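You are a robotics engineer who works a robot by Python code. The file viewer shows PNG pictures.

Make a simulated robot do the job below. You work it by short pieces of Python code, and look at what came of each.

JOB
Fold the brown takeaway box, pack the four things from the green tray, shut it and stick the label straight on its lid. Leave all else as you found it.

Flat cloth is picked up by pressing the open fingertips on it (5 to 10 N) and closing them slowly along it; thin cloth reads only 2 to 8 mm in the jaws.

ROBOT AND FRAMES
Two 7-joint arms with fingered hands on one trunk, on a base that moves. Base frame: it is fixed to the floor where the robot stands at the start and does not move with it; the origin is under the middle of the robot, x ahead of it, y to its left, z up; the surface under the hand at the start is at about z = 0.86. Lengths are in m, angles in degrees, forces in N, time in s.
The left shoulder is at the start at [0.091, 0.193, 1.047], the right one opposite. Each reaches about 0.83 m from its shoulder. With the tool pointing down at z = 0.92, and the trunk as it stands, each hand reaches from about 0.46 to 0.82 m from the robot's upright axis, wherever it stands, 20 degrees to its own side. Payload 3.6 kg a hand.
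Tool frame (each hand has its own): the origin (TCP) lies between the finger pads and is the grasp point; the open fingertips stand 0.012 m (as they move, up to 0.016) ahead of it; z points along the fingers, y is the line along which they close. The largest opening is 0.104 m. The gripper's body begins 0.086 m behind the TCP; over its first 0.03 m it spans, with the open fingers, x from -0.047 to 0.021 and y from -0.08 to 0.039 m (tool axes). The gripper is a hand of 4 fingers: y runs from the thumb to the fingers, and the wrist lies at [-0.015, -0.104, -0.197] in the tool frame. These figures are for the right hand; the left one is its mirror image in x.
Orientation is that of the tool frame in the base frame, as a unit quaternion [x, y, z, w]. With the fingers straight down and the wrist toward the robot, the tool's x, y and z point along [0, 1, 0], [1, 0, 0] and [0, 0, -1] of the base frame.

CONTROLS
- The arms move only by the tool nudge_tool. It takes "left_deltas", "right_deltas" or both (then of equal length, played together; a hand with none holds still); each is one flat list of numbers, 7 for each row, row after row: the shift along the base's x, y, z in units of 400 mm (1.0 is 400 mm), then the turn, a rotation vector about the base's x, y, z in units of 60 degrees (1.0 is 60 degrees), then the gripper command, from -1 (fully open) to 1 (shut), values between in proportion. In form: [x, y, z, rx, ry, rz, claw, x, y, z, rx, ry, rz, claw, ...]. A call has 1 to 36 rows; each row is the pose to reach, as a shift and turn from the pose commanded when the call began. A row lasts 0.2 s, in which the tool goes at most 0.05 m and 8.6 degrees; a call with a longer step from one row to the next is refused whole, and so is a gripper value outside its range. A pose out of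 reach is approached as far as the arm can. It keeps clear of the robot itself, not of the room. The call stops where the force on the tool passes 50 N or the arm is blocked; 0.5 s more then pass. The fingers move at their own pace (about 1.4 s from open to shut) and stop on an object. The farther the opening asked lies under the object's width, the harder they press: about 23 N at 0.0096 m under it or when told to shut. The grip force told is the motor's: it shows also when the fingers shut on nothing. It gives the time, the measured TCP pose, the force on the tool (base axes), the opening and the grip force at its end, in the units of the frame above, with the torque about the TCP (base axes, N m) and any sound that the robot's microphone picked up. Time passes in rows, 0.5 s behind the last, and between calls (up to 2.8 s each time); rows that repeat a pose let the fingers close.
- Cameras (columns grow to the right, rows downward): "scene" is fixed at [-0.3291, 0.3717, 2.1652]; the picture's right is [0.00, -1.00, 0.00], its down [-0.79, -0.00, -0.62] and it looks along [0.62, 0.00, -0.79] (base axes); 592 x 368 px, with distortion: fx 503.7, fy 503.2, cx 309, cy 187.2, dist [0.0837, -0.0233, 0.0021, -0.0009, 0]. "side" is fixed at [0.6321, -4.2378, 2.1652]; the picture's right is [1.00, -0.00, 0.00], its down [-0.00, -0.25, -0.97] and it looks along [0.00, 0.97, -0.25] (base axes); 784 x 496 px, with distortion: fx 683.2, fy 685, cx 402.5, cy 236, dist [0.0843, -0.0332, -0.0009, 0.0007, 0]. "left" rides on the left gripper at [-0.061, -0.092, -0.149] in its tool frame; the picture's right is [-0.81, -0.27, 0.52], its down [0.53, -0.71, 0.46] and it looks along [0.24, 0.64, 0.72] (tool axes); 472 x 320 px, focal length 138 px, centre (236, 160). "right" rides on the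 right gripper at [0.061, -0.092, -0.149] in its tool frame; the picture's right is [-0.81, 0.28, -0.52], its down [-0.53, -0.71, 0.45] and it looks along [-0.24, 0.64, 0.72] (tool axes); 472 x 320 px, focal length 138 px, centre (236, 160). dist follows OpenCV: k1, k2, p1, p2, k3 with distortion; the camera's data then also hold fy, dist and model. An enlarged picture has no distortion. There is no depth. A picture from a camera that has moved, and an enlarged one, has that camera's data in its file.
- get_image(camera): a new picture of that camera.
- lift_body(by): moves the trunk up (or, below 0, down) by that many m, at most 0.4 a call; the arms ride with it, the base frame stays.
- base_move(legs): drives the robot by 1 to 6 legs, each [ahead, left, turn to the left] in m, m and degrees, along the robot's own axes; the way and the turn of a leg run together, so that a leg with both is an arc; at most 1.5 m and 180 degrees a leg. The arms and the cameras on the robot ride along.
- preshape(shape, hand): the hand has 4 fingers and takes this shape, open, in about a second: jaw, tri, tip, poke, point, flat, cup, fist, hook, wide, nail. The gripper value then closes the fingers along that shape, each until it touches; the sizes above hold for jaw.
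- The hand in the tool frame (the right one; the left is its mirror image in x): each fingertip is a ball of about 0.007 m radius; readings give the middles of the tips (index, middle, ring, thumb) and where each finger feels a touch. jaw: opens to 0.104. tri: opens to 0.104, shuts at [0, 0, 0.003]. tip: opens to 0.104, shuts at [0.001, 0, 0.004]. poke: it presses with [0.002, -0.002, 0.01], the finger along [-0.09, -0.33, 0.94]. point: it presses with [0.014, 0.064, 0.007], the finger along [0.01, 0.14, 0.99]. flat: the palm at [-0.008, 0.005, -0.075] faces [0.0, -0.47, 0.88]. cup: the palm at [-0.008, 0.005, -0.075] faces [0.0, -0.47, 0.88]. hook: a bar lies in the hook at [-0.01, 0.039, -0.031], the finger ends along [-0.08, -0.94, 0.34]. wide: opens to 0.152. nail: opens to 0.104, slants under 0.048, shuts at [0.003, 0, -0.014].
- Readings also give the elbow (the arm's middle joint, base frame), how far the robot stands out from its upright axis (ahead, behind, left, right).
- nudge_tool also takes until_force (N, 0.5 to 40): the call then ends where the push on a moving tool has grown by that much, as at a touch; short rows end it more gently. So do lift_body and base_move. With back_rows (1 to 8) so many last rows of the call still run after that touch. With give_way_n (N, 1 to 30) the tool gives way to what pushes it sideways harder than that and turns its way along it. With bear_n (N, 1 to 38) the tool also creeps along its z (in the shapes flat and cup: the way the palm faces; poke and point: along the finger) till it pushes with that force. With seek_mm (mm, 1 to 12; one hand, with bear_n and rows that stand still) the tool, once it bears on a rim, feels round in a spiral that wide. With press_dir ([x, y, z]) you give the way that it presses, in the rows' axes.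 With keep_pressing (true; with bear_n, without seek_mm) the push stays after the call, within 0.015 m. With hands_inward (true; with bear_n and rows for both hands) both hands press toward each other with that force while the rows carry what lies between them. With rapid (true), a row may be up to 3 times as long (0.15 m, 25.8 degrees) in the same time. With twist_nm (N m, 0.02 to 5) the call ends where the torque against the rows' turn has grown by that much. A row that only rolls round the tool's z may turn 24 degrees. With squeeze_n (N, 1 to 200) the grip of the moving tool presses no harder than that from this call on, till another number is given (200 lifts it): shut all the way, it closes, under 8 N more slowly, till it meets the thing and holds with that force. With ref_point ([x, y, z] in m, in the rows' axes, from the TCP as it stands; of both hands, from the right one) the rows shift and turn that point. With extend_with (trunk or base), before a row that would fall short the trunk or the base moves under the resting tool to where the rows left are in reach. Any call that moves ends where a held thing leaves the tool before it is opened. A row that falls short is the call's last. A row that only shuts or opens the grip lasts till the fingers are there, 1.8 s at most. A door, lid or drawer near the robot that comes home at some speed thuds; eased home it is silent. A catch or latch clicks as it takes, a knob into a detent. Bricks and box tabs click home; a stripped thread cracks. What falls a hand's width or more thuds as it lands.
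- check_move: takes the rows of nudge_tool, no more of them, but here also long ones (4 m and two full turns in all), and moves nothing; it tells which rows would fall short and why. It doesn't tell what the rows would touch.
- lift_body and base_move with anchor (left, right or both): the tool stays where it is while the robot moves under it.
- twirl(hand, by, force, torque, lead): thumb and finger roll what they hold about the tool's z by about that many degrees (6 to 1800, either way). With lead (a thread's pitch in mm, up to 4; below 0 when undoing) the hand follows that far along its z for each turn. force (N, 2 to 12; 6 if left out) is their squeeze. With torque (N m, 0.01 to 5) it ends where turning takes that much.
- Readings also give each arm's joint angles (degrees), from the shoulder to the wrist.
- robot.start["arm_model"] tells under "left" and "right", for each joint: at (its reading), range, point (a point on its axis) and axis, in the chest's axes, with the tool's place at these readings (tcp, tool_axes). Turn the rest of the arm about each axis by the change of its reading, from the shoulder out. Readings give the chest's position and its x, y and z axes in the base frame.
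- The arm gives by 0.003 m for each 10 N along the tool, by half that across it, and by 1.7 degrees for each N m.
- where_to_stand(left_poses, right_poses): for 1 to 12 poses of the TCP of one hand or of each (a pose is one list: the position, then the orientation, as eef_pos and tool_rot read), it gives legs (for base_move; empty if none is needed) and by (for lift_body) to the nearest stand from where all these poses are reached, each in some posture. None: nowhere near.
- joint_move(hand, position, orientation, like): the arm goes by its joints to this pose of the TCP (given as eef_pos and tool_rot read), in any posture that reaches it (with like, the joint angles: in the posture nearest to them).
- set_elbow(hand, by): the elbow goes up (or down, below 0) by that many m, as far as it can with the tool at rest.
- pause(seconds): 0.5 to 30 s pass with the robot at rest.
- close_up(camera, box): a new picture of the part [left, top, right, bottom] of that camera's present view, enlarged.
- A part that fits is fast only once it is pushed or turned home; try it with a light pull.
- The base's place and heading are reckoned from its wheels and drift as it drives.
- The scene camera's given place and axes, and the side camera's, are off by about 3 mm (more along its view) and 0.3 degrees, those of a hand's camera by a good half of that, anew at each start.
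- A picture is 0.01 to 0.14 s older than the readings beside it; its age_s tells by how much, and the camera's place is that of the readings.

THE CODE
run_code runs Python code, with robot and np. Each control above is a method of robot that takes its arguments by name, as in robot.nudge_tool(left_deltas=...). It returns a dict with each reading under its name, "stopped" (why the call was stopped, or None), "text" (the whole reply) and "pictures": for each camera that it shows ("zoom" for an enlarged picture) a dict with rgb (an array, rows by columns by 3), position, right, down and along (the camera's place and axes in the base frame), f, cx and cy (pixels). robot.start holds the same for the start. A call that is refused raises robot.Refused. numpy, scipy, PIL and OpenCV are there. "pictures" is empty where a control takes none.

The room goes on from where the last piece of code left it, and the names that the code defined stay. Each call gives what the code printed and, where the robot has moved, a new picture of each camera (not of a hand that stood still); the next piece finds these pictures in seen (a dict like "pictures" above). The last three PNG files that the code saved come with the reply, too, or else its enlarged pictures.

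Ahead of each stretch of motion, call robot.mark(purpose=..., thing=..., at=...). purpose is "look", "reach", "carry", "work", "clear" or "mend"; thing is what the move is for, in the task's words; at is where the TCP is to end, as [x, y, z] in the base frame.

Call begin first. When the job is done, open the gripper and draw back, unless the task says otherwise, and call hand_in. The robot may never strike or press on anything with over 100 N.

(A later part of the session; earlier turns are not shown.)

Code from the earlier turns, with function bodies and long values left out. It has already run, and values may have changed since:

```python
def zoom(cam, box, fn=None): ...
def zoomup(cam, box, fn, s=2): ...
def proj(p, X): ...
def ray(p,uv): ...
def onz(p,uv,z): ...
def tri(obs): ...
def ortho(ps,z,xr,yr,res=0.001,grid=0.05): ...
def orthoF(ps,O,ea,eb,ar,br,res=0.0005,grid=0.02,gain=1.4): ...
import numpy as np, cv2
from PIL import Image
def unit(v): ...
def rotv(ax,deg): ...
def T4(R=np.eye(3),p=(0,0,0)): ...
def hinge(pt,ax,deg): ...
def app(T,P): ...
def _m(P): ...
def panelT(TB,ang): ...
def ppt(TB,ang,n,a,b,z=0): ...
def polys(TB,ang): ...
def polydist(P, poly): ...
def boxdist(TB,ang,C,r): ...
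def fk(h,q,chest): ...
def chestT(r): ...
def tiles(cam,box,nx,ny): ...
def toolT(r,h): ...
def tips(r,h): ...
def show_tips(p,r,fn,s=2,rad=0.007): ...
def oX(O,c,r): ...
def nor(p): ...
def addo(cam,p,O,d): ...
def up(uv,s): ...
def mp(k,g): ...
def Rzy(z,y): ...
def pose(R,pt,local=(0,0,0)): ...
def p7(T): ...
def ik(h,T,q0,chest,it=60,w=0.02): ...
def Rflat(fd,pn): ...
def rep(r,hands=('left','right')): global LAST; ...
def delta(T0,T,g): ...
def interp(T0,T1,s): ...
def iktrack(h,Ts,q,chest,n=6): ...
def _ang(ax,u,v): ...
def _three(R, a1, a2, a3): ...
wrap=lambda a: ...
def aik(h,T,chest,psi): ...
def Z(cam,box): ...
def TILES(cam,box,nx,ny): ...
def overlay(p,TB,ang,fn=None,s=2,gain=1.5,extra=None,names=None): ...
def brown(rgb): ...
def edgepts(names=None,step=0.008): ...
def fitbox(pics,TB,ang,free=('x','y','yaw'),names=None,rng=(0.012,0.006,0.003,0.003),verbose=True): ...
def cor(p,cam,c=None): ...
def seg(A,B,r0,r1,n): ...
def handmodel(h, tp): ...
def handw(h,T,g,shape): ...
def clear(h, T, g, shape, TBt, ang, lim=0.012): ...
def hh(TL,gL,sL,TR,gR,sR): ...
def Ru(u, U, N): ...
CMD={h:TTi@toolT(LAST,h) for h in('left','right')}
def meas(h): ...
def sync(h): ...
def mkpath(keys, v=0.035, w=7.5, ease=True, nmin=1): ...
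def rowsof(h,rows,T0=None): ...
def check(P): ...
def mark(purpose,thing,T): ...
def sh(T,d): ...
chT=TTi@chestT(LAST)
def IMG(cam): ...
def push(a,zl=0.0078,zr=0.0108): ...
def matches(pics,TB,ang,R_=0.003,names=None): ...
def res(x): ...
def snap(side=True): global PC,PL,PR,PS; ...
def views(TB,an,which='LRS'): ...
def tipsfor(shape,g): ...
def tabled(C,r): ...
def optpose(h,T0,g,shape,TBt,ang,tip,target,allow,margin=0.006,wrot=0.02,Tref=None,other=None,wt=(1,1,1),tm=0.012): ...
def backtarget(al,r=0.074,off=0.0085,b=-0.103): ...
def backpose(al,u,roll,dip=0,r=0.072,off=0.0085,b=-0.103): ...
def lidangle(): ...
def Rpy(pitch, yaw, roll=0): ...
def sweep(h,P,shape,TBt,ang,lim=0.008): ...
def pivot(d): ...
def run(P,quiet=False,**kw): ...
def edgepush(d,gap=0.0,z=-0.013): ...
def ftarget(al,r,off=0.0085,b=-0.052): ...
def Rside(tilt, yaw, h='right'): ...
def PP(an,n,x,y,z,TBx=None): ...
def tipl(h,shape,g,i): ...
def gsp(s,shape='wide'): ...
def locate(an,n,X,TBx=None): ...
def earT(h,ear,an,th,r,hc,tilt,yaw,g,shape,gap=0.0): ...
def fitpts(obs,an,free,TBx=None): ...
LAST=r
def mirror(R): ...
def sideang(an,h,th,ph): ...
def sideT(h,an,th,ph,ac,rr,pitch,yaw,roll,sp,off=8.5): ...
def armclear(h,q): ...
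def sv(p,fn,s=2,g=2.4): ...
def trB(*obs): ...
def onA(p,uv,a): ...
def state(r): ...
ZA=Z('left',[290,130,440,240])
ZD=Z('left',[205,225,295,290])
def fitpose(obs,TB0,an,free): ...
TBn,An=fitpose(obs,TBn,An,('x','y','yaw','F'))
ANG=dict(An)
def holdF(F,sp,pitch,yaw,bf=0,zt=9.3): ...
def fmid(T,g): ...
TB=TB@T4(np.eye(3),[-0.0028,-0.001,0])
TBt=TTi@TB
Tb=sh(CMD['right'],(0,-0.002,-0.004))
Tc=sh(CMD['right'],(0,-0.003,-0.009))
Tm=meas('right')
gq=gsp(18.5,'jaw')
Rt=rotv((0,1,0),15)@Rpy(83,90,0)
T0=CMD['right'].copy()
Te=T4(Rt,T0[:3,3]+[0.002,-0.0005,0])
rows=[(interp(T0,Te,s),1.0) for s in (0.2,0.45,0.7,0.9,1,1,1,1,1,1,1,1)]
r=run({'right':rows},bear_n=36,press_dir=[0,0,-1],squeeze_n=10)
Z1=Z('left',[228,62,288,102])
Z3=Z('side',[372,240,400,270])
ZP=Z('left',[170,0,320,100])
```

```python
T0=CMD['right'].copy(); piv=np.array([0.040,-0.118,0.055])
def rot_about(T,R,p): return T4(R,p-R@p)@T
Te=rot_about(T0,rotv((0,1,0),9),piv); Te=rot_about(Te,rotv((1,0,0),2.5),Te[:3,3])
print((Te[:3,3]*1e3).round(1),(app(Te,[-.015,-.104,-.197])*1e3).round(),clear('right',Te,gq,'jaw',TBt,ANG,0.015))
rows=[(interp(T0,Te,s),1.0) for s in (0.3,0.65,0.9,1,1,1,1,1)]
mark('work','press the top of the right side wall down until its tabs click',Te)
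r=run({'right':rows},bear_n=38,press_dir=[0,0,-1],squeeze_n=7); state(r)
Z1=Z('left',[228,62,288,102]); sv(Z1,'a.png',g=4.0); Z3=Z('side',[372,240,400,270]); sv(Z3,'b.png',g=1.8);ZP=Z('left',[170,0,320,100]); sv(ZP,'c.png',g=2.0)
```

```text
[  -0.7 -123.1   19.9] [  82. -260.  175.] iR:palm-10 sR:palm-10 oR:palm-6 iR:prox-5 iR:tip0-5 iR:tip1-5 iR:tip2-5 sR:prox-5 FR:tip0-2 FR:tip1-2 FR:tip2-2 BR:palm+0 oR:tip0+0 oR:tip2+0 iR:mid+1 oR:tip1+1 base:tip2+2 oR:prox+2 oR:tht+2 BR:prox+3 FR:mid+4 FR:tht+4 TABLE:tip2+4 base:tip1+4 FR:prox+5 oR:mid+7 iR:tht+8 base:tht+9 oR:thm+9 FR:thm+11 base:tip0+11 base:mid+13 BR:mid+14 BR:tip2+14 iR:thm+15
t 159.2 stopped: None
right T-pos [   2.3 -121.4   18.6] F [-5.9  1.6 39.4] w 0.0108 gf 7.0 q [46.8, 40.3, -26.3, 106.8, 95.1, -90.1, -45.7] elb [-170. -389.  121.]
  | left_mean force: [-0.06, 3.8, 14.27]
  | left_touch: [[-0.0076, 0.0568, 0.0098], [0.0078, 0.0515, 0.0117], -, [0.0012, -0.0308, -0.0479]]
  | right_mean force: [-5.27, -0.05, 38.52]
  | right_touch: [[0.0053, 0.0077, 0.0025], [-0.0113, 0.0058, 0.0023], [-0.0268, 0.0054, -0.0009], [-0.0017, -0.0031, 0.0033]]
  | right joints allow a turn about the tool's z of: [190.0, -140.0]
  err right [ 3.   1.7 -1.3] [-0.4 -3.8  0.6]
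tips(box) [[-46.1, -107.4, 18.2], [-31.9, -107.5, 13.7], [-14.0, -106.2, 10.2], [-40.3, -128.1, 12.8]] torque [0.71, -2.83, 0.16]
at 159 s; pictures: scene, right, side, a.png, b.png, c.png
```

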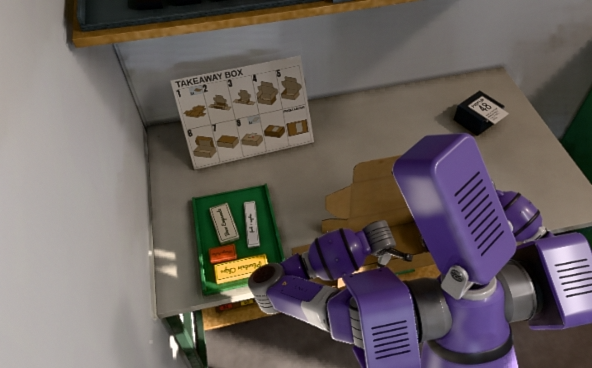

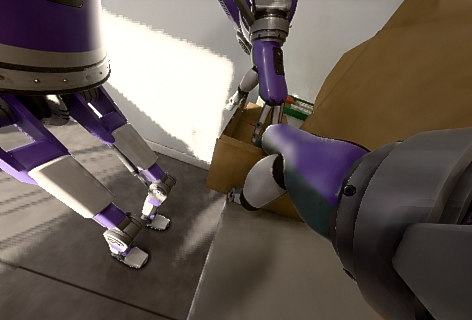

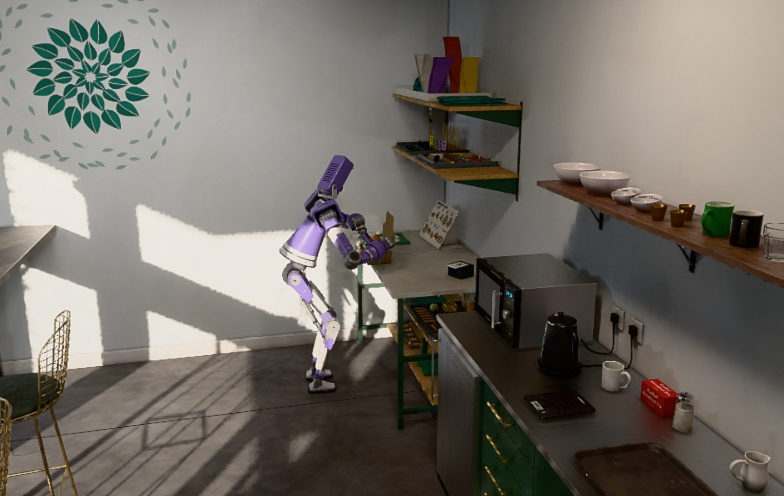

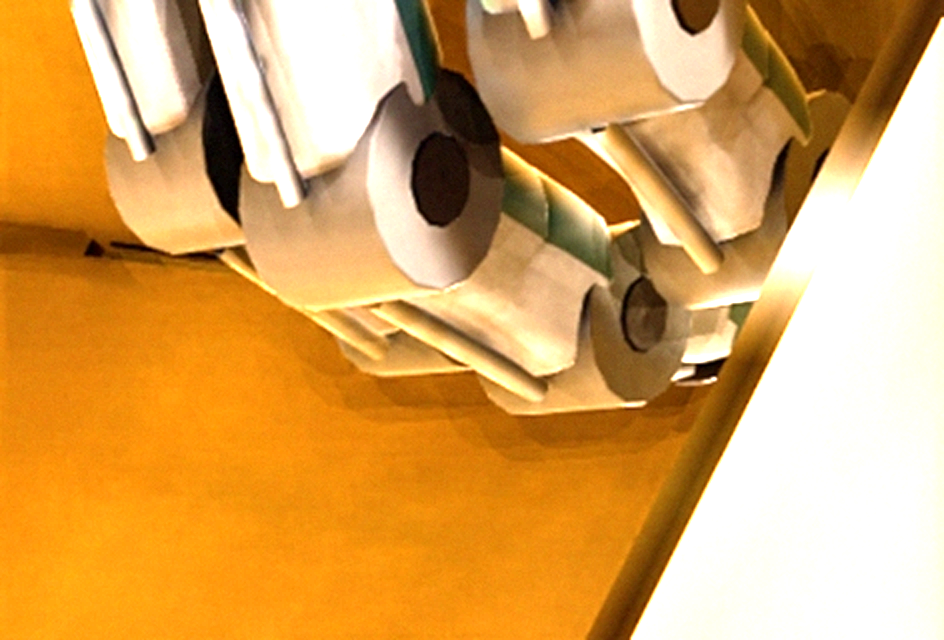

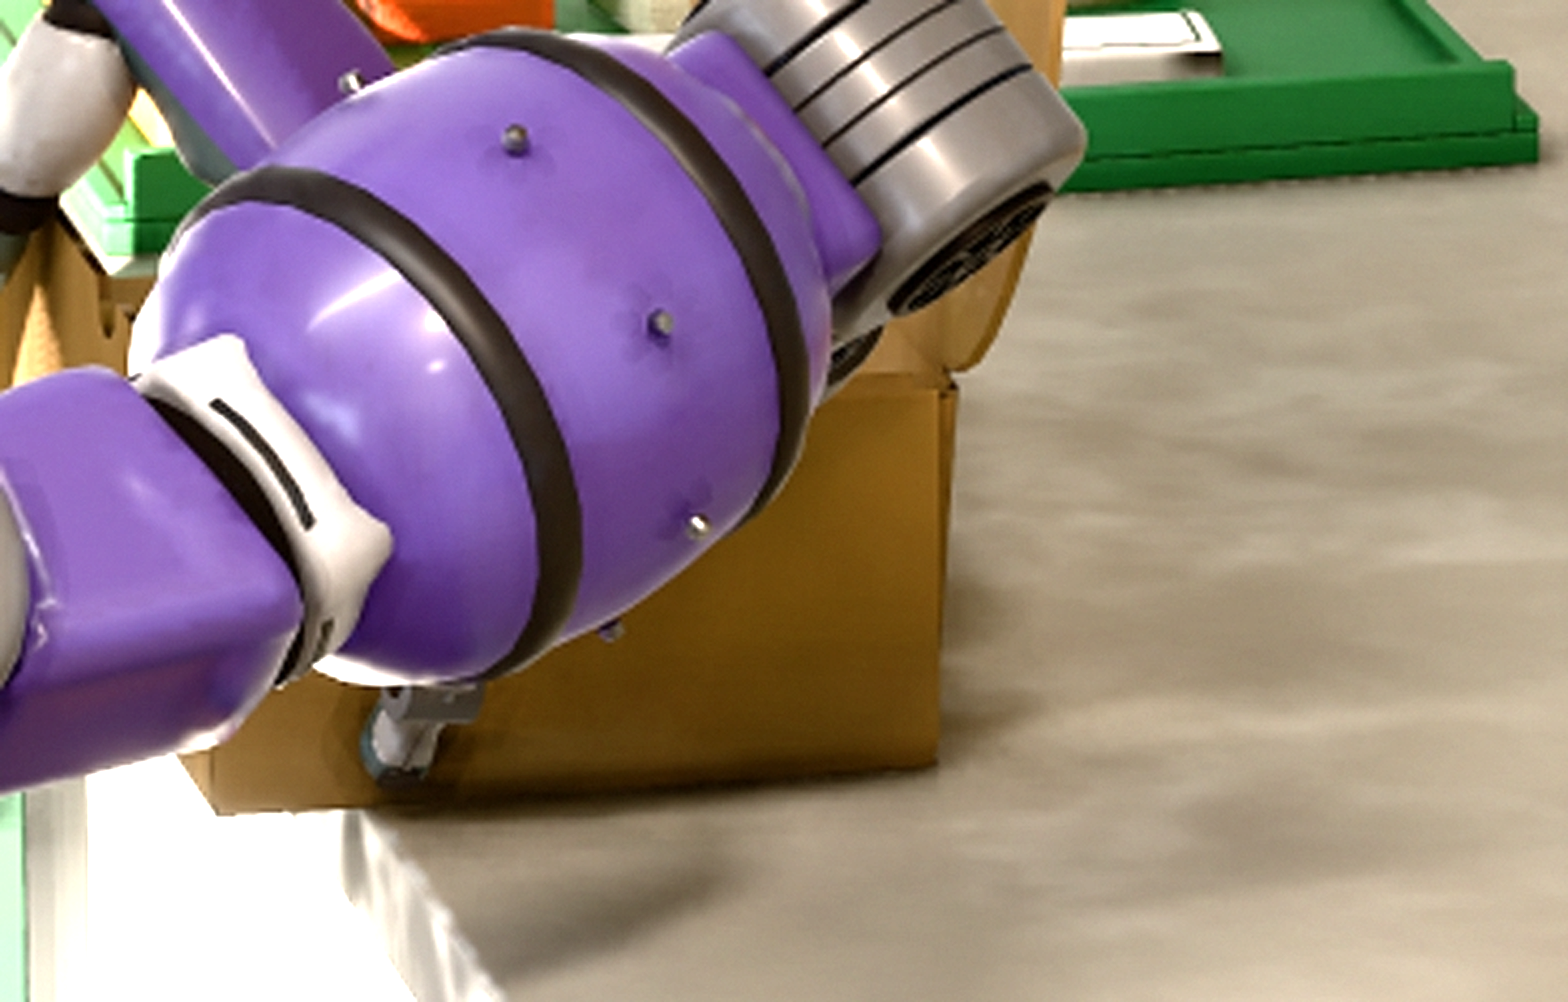

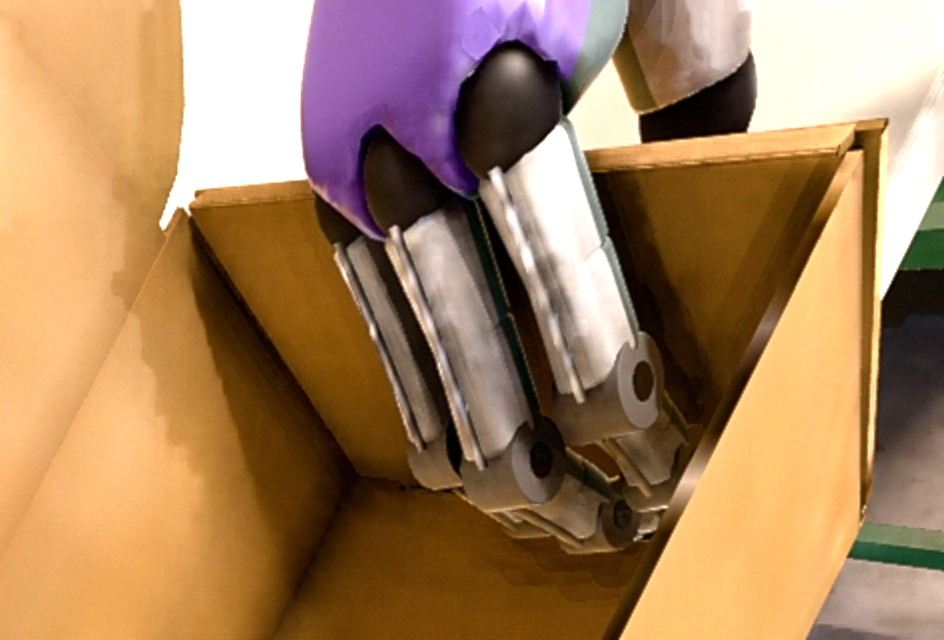

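```python
print(list(r.keys())); print(r['text'])
Z1=Z('left',[226,70,250,86]); sv(Z1,'a.png',g=4.0); Z2=Z('left',[190,20,226,44]); sv(Z2,'b.png',g=2.4); Z4=Z('left',[290,10,326,34]); sv(Z4,'c.png',g=2.0)
```

```text
['stopped', 'text', 'time_s', 'left_eef_pos', 'left_tool_rot', 'left_wrist_force', 'left_mean force', 'left_ft_torque', 'left_grip_width', 'left_gripper_force', 'left_shape', 'left_fingertips', 'left_touch', 'left_joint angles', 'left_elbow', 'right_eef_pos', 'right_tool_rot', 'right_wrist_force', 'right_mean force', 'right_ft_torque', 'right_grip_width', 'right_gripper_force', 'right_shape', 'right_fingertips', 'right_touch', 'right_joint angles', 'right_elbow', "right joints allow a turn about the tool's z of", 'trunk travel left (down, up)', 'robot x, y, heading', 'stands out', 'chest position', 'chest axes', 'pictures']
time_s: 159.2
left_eef_pos: [0.3721, 0.1826, 0.8884]
left_tool_rot: [0.808, 0.572, -0.08, -0.116]
left_wrist_force: [0.8, 4.5, 13.8]
left_mean force: [-0.06, 3.8, 14.27]
left_ft_torque: [-0.08, -0.67, 0.14]
left_grip_width: 0.094
left_gripper_force: 5.1
left_shape: jaw
left_fingertips: [[-0.004, 0.0505, 0.0058], [0.0122, 0.0509, 0.0033], [0.0273, 0.0494, -0.0005], [0.0, -0.0482, 0.0052]]
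left_touch: [[-0.0076, 0.0568, 0.0098], [0.0078, 0.0515, 0.0117], -, [0.0012, -0.0308, -0.0479]]
left_joint angles: [72.7, 40.9, -68.9, 137.9, 45.3, -93.8, 51.3]
left_elbow: [0.2332, 0.4735, 1.0379]
right_eef_pos: [0.438, 0.0139, 0.8796]
right_tool_rot: [-0.122, 0.976, 0.067, -0.168]
right_wrist_force: [-6.1, 0.1, 39.4]
right_mean force: [-5.27, -0.05, 38.52]
right_ft_torque: [0.71, -2.83, 0.16]
right_grip_width: 0.0108
right_gripper_force: 7.0
right_shape: jaw
right_fingertips: [[0.0048, 0.0118, 0.0031], [-0.0101, 0.0114, 0.0029], [-0.0282, 0.0126, 0.0008], [-0.0019, -0.0093, 0.0028]]
right_touch: [[0.0053, 0.0077, 0.0025], [-0.0113, 0.0058, 0.0023], [-0.0268, 0.0054, -0.0009], [-0.0017, -0.0031, 0.0033]]
right_joint angles: [46.8, 40.3, -26.3, 106.8, 95.1, -90.1, -45.7]
right_elbow: [0.3344, -0.2876, 0.9819]
right joints allow a turn about the tool's z of: [190.0, -140.0]
trunk travel left (down, up): [-0.433, 0.103]
robot x, y, heading: [0.0687, 0.0501, 13.0]
stands out: [0.483, 0.26, 0.448, 0.462]
chest position: [0.1106, 0.0574, 1.2115]
chest axes: [[0.8828, 0.2054, -0.4225], [-0.2271, 0.9739, -0.0009], [0.4113, 0.0967, 0.9063]]
at 159 s; pictures: a.png, b.png, c.png
```

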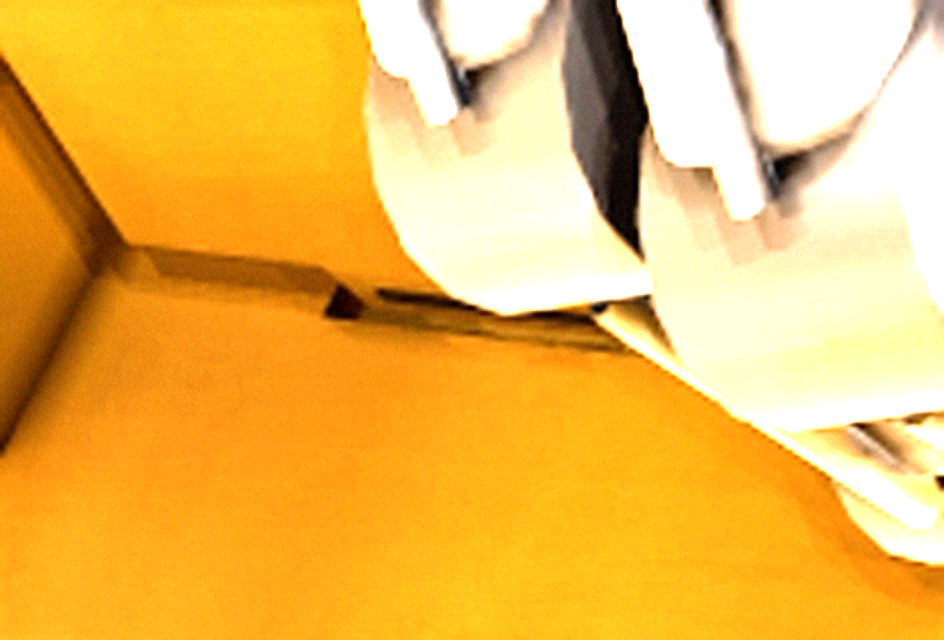

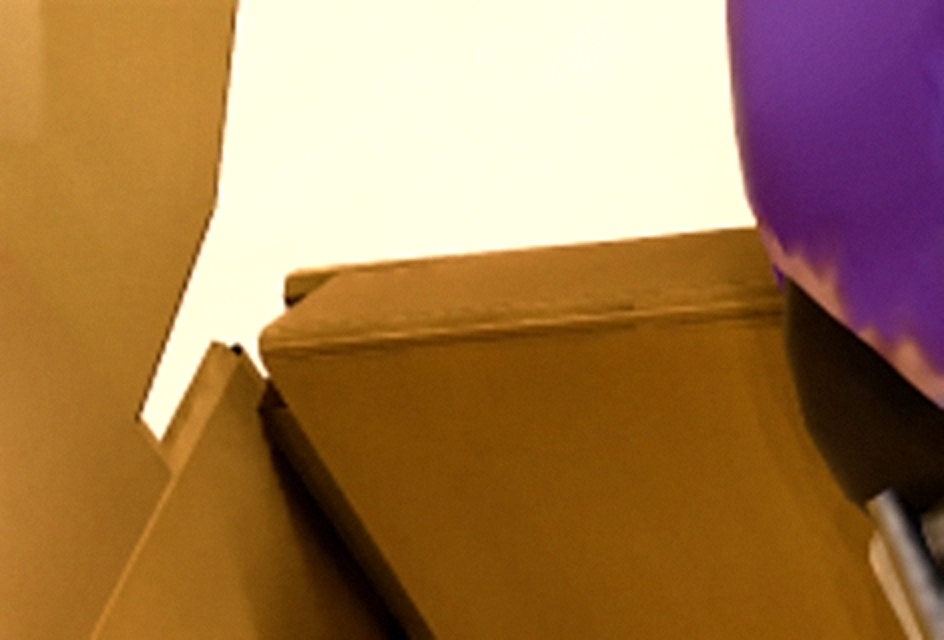

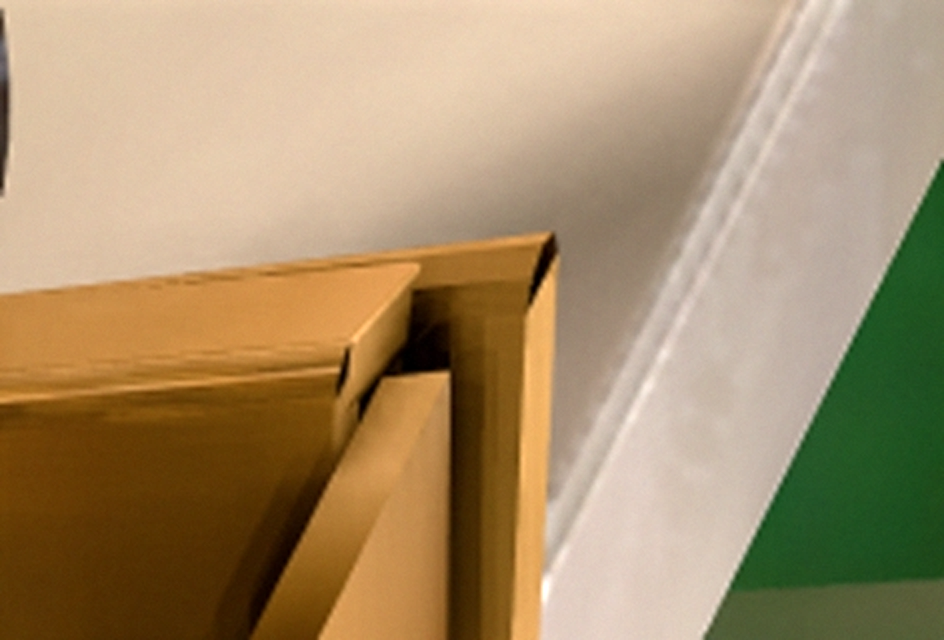

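```python
TBi=np.linalg.inv(TBn)
def onZ(p,uv,z=1.24,Ti=None):
    Ti=TBi if Ti is None else Ti
    o,d=ray(p,((uv[0]+0.5)/2-0.5,(uv[1]+0.5)/2-0.5)); o=app(Ti,o); d=Ti[:3,:3]@d; return ((o+d*(z/1e3-o[2])/d[2])*1e3).round(1)
for uv in [(568,214),(586,264),(331,324),(343,375)]: print(onZ(ZD,uv))
for uv in [(296,476),(320,506),(108,564),(125,592)]: print(onZ(ZA,uv))
O=orthoF(ZD,app(TBn,[0,0,0.00124]),TBn[:3,0],TBn[:3,1],(0.015,0.09),(0.095,0.135),res=0.0001,grid=0.005,gain=1.0)
g=O[:,:,0].astype(float); prof=g[480:700].mean(0); print([(round(135-i*0.1,1),round(prof[i],1)) for i in range(100,200,4)])
Image.fromarray(np.clip((O.astype(float)-40)*3,0,255).astype(np.uint8)).save('a.png')
Ti=np.linalg.inv(TB); print('cam',app(Ti,Z1['position'])*1e3)
for uv in [(325,315),(338,285),(362,315),(620,352),(365,305),(600,335),(378,292),(130,245),(322,268),(95,275)]: print(uv,onZ(Z1,uv,1.24,Ti))
```

```text
[ 25.2 111.3   1.2]
[ 25.2 116.1   1.2]
[ 57.1 111.2   1.2]
[ 57.1 116.    1.2]
[-55.9 111.5   1.2]
[-55.9 116.4   1.2]
[-23.8 111.5   1.2]
[-23.9 116.    1.2]
[(125.0, np.float64(89.6)), (124.6, np.float64(94.1)), (124.2, np.float64(93.1)), (123.8, np.float64(91.7)), (123.4, np.float64(90.3)), (123.0, np.float64(88.2)), (122.6, np.float64(85.9)), (122.2, np.float64(83.7)), (121.8, np.float64(81.4)), (121.4, np.float64(78.9)), (121.0, np.float64(77.2)), (120.6, np.float64(75.8)), (120.2, np.float64(74.8)), (119.8, np.float64(75.2)), (119.4, np.float64(74.8)), (119.0, np.float64(74.5)), (118.6, np.float64(74.4)), (118.2, np.float64(74.2)), (117.8, np.float64(74.3)), (117.4, np.float64(74.1)), (117.0, np.float64(74.2)), (116.6, np.float64(74.0)), (116.2, np.float64(74.4)), (115.8, np.float64(47.6)), (115.4, np.float64(41.6))]
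cam [-136.1709   34.7434  195.9359]
(325, 315) [  56.5 -112.     1.2]
(338, 285) [  56.6 -114.     1.2]
(362, 315) [  53.8 -112.2    1.2]
(620, 352) [  34.6 -111.8    1.2]
(365, 305) [  54.  -112.9    1.2]
(600, 335) [  36.5 -112.7    1.2]
(378, 292) [  53.5 -113.8    1.2]
(130, 245) [  73.8 -115.1    1.2]
(322, 268) [  58.4 -115.     1.2]
(95, 275) [  75.3 -112.8    1.2]
at 159 s; pictures: a.png
```

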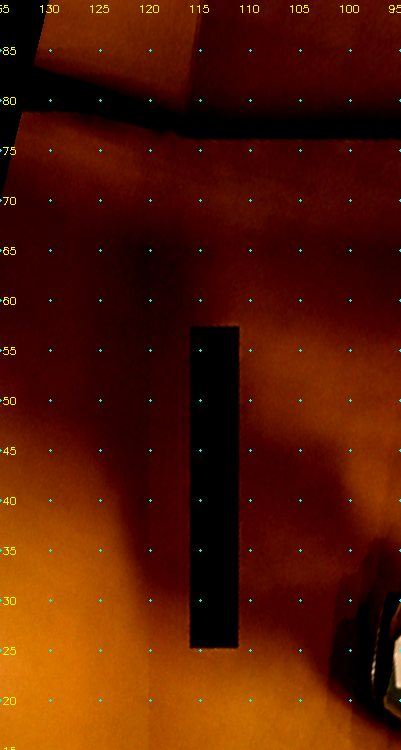

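```python
TBi=np.linalg.inv(TB)
for a in (-74.5,):
    print('strip front end',[onA(Z4,uv,a).tolist() for uv in [(417,265),(349,347),(338,370),(412,292),(381,378)]])
print('outer front end',[onA(Z4,uv,-78.4).tolist() for uv in [(556,233),(528,312),(556,262),(540,600),(515,600)]])
print('strip back end',[onA(Z2,uv,74.5).tolist() for uv in [(338,277),(262,335),(262,356)]],'outer',[onA(Z2,uv,78.4).tolist() for uv in [(286,272),(286,300)]])
A=dict(ANG); A.update({'sR':90,'iR':90,'F':91})
overlay(Z4,TB,A,'a.png',s=2,gain=2.0,names=['oR','sR','iR','F']); overlay(Z2,TB,A,'b.png',s=2,gain=2.4,names=['oR','sR','iR','B','BR'])
```

```text
strip front end [[-74.5, -118.5, 83.1], [-74.5, -112.7, 84.9], [-74.5, -111.8, 84.9], [-74.5, -118.1, 82.5], [-74.5, -115.5, 81.7]]
outer front end [[-78.4, -120.9, 81.9], [-78.4, -118.6, 81.1], [-78.4, -121.0, 80.8], [-78.4, -121.0, 68.9], [-78.4, -118.5, 71.0]]
strip back end [[74.5, -121.2, 81.8], [74.5, -114.8, 84.0], [74.5, -114.1, 83.4]] outer [[78.4, -121.2, 82.3], [78.4, -120.2, 81.6]]
at 159 s; pictures: a.png, b.png
```

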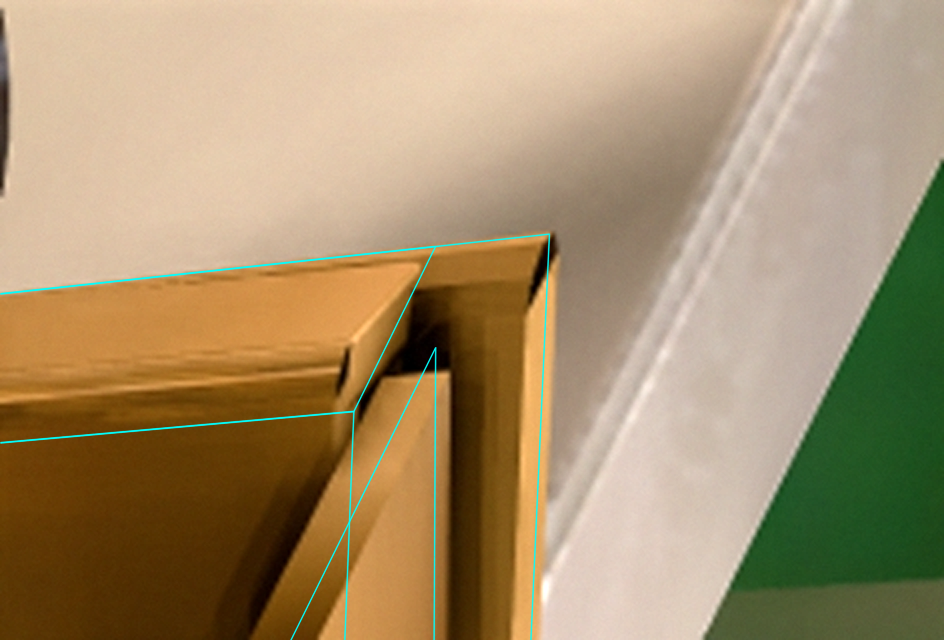

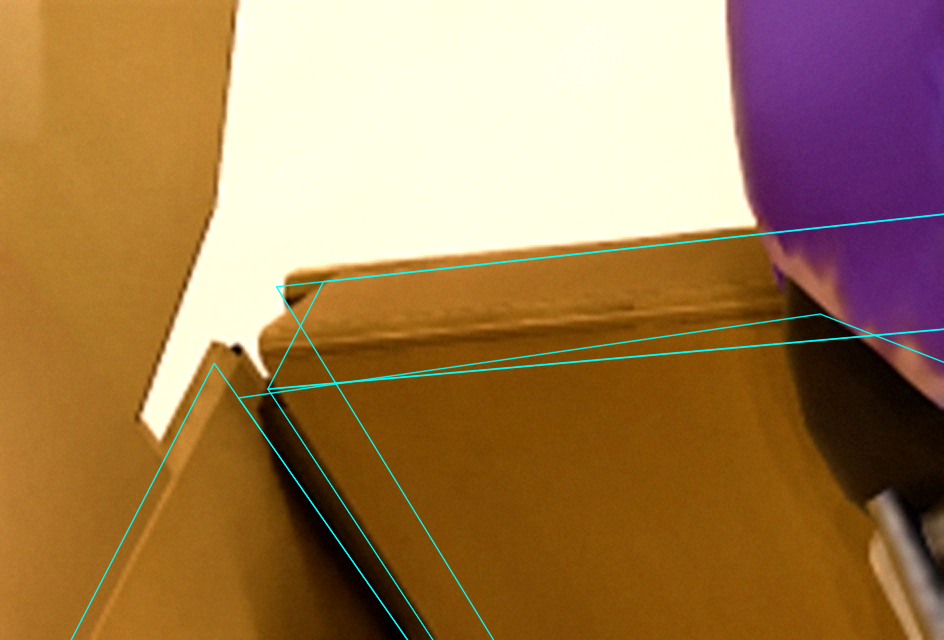

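```python
T1=sh(CMD['right'],(0,0,0.003))
mark('mend','right side wall: clamp the ears flat',T1)
r=run({'right':[(T1,1.0)]*4},squeeze_n=200); state(r); rep(r,['left'])
Z1=Z('left',[226,70,250,86]); sv(Z1,'a.png',g=4.0); Z4=Z('left',[290,10,326,34]); sv(Z4,'c.png',g=2.0)
```

```text
t 160.2 stopped: None
right T-pos [   2.  -121.7   19.1] F [-5.9  1.6 32.1] w 0.0074 gf 22.8 q [47.0, 40.3, -26.5, 106.7, 95.2, -90.4, -45.4] elb [-173. -389.  119.]
  | left_mean force: [-0.37, 3.44, 13.59]
  | left_touch: [[-0.0079, 0.0586, 0.0101], [0.008, 0.0511, 0.0107], -, [0.0018, -0.0301, -0.0476]]
  | right_mean force: [-6.13, 0.38, 33.03]
  | right_touch: [[0.0042, 0.007, 0.0027], [-0.01, 0.0059, 0.0027], [-0.0272, 0.0062, -0.0014], [-0.0023, -0.0028, 0.0028]]
  | right joints allow a turn about the tool's z of: [190.0, -140.0]
  err right [-0.3 -0.3 -2.5] [-0.2  0.3 -0.1]
tips(box) [[-46.2, -108.2, 16.9], [-32.8, -107.7, 13.8], [-15.0, -107.3, 11.8], [-40.4, -126.0, 14.4]] torque [0.56, -2.46, 0.17]
t 160.2 stopped: None
left T-pos [-21.5  58.1  27.4] F [ 0.4  3.7 14.2] w 0.094 gf 4.9 q [72.7, 40.9, -68.9, 138.0, 45.3, -93.8, 51.4] elb [-85. 373. 175.]
  | left_mean force: [-0.37, 3.44, 13.59]
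  | left_touch: [[-0.0079, 0.0586, 0.0101], [0.008, 0.0511, 0.0107], -, [0.0018, -0.0301, -0.0476]]
  | right_mean force: [-6.13, 0.38, 33.03]
  | right_touch: [[0.0042, 0.007, 0.0027], [-0.01, 0.0059, 0.0027], [-0.0272, 0.0062, -0.0014], [-0.0023, -0.0028, 0.0028]]
  | right joints allow a turn about the tool's z of: [190.0, -140.0]
at 160 s; pictures: scene, right, side, a.png, c.png
```

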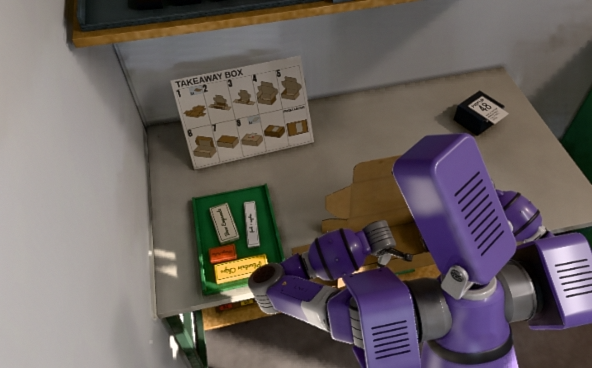

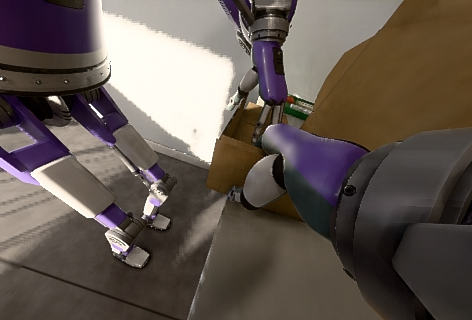

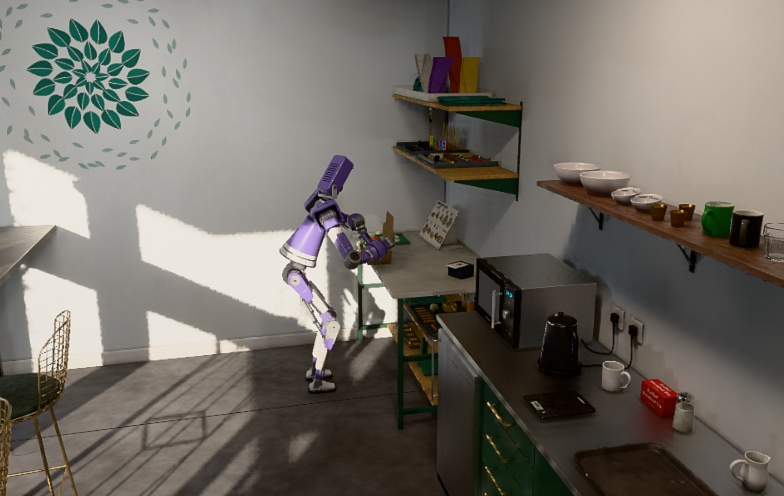

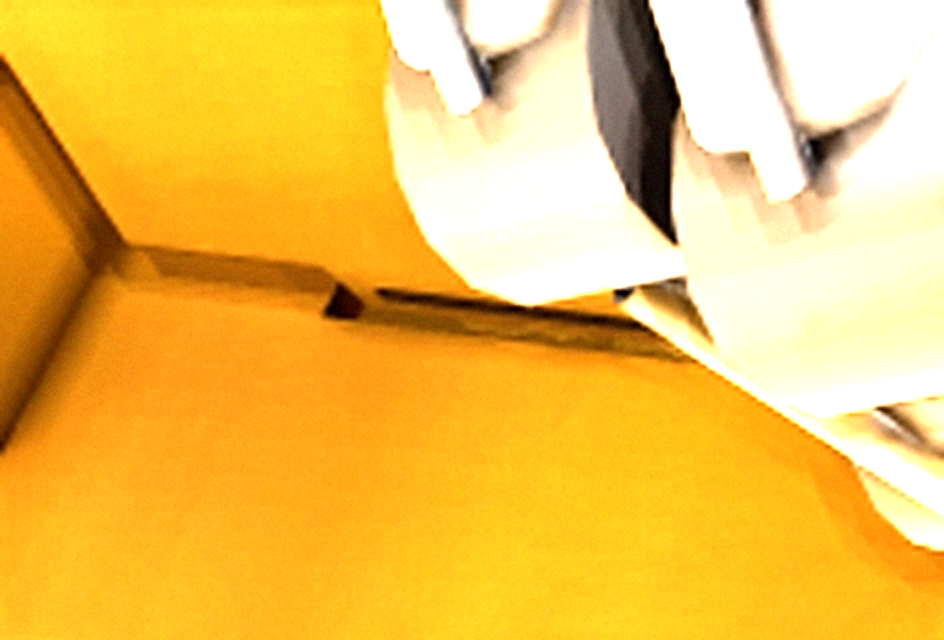

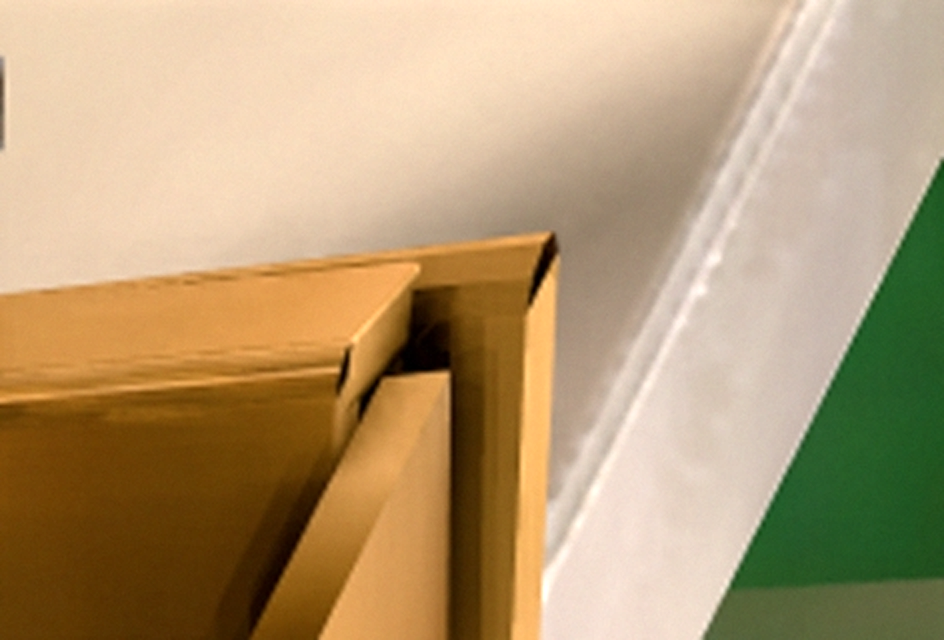

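```python
Tm=meas('right'); T0=CMD['right'].copy()
# the commanded pose still holds the overtravel: about 13 mm and 3.5 deg
T1=rot_about(sh(T0,(0.002,0.001,0.015)),rotv((0,1,0),-3.4),T0[:3,3]+[0.002,0.001,0.015])
r=run({'right':[(interp(T0,T1,0.5),1.0),(T1,1.0),(T1,1.0)]}); state(r); CMD['right']=meas('right')
Z1=Z('left',[226,70,250,86]); sv(Z1,'a.png',g=4.0); Z4=Z('left',[290,10,326,34]); sv(Z4,'c.png',g=2.0)
```

```text
t 161.0 stopped: None
right T-pos [   1.4 -121.8   20.3] F [1.9 2.4 0.1] w 0.0071 gf 23.4 q [46.9, 40.6, -26.3, 107.8, 94.9, -90.5, -43.9] elb [-172. -388.  125.]
  | left_touch: [[-0.0084, 0.0568, 0.0105], [0.008, 0.0513, 0.0123], -, [-0.0001, -0.0303, -0.046]]
  | right_touch: [[0.0035, 0.007, 0.003], [-0.0107, 0.0068, 0.0028], [-0.0265, 0.007, -0.0008], [-0.0027, -0.0025, 0.0019]]
  | right joints allow a turn about the tool's z of: [220.0, -150.0]
  err right [ -2.8  -1.4 -16.3] [-0.7  4.1 -0.3]
tips(box) [[-46.7, -108.2, 18.0], [-33.2, -107.7, 14.3], [-15.6, -107.6, 12.8], [-39.0, -126.7, 15.9]] torque [0.26, -0.89, 0.0]
at 161 s; pictures: scene, side, a.png, c.png
```

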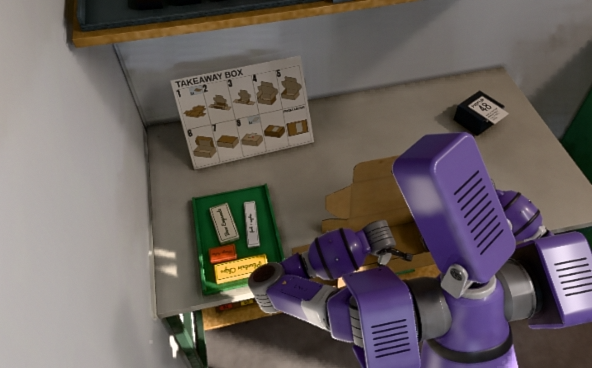

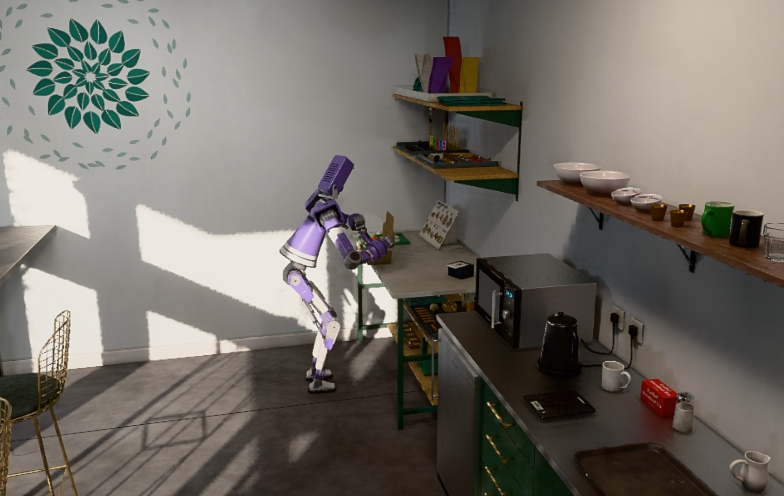

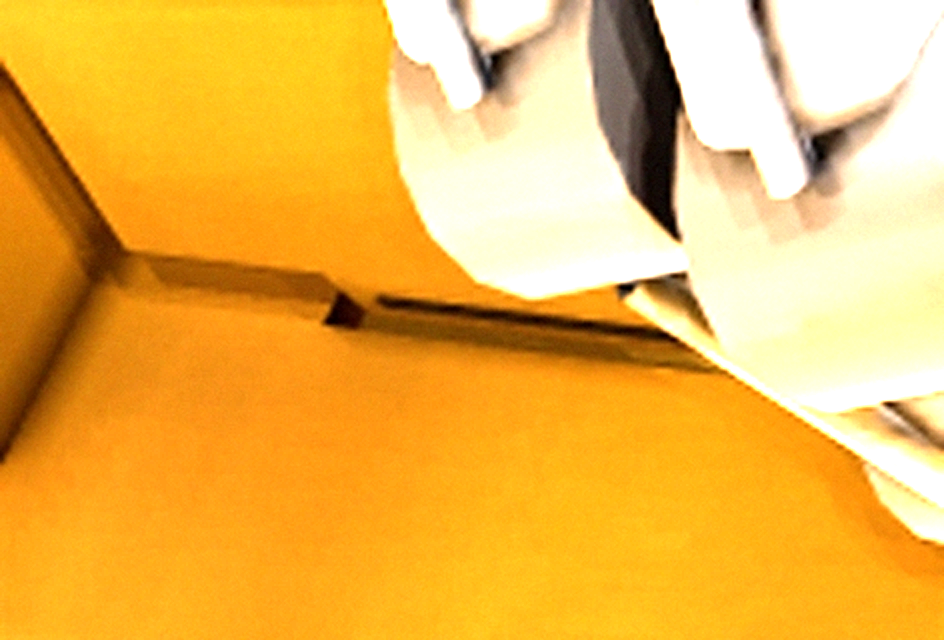

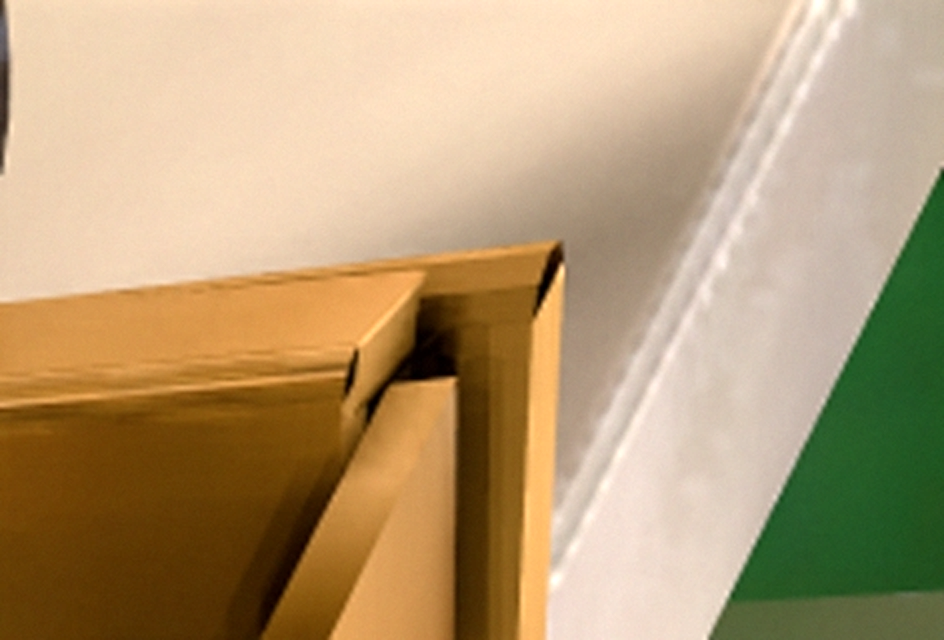

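```python
ANG.update({'F':90.5,'sR':72,'iR':109,'B':85,'lid':0.5})
def lidhook(a,sp=84,pitch=78,yaw=20,b=5,gap=8.5,dn=20):
    g=gsp(sp,'jaw'); R=mirror(Rpy(pitch,yaw,0)); T=pose(R,PP(a,'lF',384.2-dn,b,-gap),tipl('left','jaw',g,0))
    L=locate(a,'lF',app(T,np.array([tipl('left','jaw',g,j) for j in range(3)]))); return sh(T,-panelT(TBt,a)['lF'][:3,2]*((L[:,2].max()+gap)/1e3)),g
H0,gH=lidhook(ANG,gap=15)
k0=sh(CMD['left'],(-0.006,0.002,0.02)); k1=T4(mirror(Rpy(110,39,0)),[-0.026,0.060,0.085]); k2=T4(mirror(Rpy(104,42,0)),[0.022,0.055,0.16]); k3=T4(mirror(Rpy(88,30,0)),[0.075,0.035,0.30]); k4=sh(H0,(-0.004,0,0.042))
P=mkpath({'left':[(k0,-1),(k1,-1),(k2,-0.8),(k3,gH),(k4,gH),(H0,gH)]},v=[0.014,0.025,0.04,0.04,0.03,0.018],w=7.5)
sweep('left',P,'jaw',TBt,ANG,0.010); check(P); print([hh(T,g,'jaw',CMD['right'],gq,'jaw') for T,g in P['left'][::2]],(H0[:3,3]*1e3).round())
for (qq,e,pts) in iktrack('left',[p[0] for p in P['left'][::2]],np.array(LAST['left_joint angles']),chT,n=2): print(qq.round(),round(e*1e3,1),(pts[3]*1e3).round(),(pts[5]*1e3).round())
```

```text
row 0 base:tip0-4 base:tip1-4 TABLE:tip1-2 base:tip2-1 F:thb+1 F:thm+3 base:mid+10
  row 1 base:tip1+9 base:tip0+10
  row 9 lF:mid+5 lF:tip2+8
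  row 10 lF:tip1+0 lF:tip2+4 lF:tip0+6
  row 13 lF:tip0+5 lF:mid+8
  row 14 lF:mid+3 lF:tip0+6
15 rows: ['every row is in reach']
['85(prox,prox)', '88(mid,prox)', '98(mid,prox)', '128(tip0,prox)', '189(tip0,palm)', '236(tht,prox)', '236(tht,palm)', '210(tht,prox)'] [119.  25. 283.]
[ 73.  40. -69. 138.  47. -95.  51.] 0.1 [-83. 370. 176.] [-49.  91. 246.]
[ 78.  39. -66. 140.  55. -99.  51.] 0.0 [-67. 366. 193.] [-47.  92. 282.]
[  86.   38.  -59.  137.   67. -101.   47.] 0.1 [-44. 361. 225.] [-26.  95. 339.]
[  94.   36.  -52.  132.   73. -102.   43.] 0.0 [-27. 355. 261.] [ -4. 105. 404.]
[ 104.   34.  -48.  129.   75. -104.   49.] 0.0 [-10. 343. 305.] [-10. 106. 472.]
[ 109.   31.  -48.  126.   66. -105.   56.] 0.0 [ -2. 331. 329.] [-15.  97. 498.]
[ 109.   30.  -50.  126.   59. -104.   59.] 0.0 [  1. 327. 327.] [-12.  88. 490.]
[ 103.   32.  -52.  129.   54. -102.   59.] 0.0 [ -5. 333. 301.] [-10.  88. 455.]
at 161 s; pictures: scene, side
```

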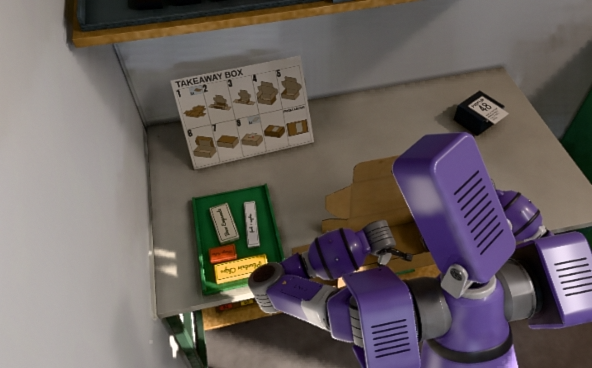

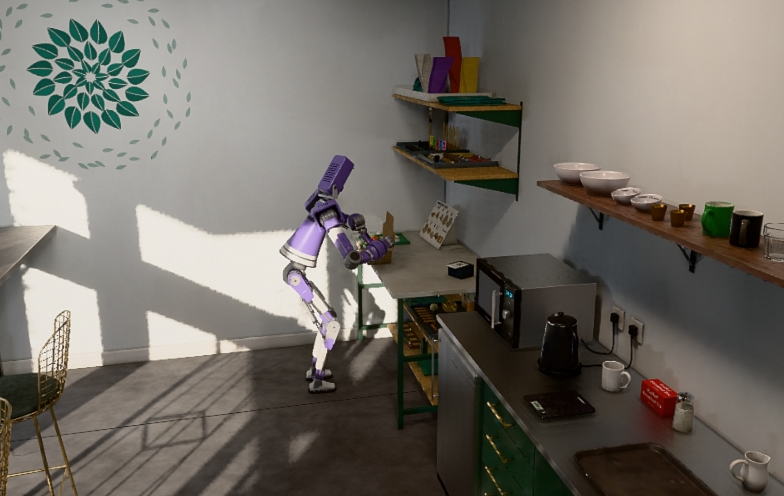

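```python
T0=CMD['right'].copy(); Tr=rot_about(sh(T0,(0,0.0007,-0.001)),rotv((0,1,0),-2.2),T0[:3,3])
P=mkpath({'left':[(k0,-1),(k1,-1),(k2,-0.8)]},v=[0.014,0.025,0.035],w=7.5)
P['right']=[(interp(T0,Tr,min(1,(i+1)/2)),1.0) for i in range(len(P['left']))]
mark('mend','back wall of the box: draw it upright by the lid',H0)
r=run(P); state(r); CMD['right']=meas('right'); snap(); views(TB,ANG,'LRS')
```

```text
t 162.8 stopped: None
left T-pos [ 21.   56.5 159.6] F [-0.1 -0.2 -0.2] w 0.092 gf 0.1 q [91.9, 38.6, -57.0, 133.8, 71.7, -99.2, 43.4] elb [-36. 362. 254.]
right T-pos [   1.7 -122.3   20.2] F [-0.8 -0.   3.4] w 0.0077 gf 23.0 q [46.2, 40.9, -26.1, 108.6, 94.3, -89.7, -44.3] elb [-175. -393.  124.]
  | right_touch: [[0.0043, 0.0071, 0.003], [-0.0094, 0.007, 0.003], [-0.0275, 0.0071, -0.0011], [-0.002, -0.0028, 0.0014]]
  | left joints allow a turn about the tool's z of: [210.0, -160.0]
  | right joints allow a turn about the tool's z of: [180.0, -150.0]
  err left [-1.   1.5 -0.4] [0.2 0.1 0.3]
  err right [ 0.3 -1.2  0.9] [-0.2  1.1 -0.3]
tips(box) [[-46.3, -108.7, 17.8], [-32.1, -109.0, 14.4], [-15.1, -108.2, 13.1], [-40.7, -126.9, 17.5]] torque [0.14, -0.37, 0.11]
at 163 s; pictures: scene, left, side, a.png, b.png, c.png
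```

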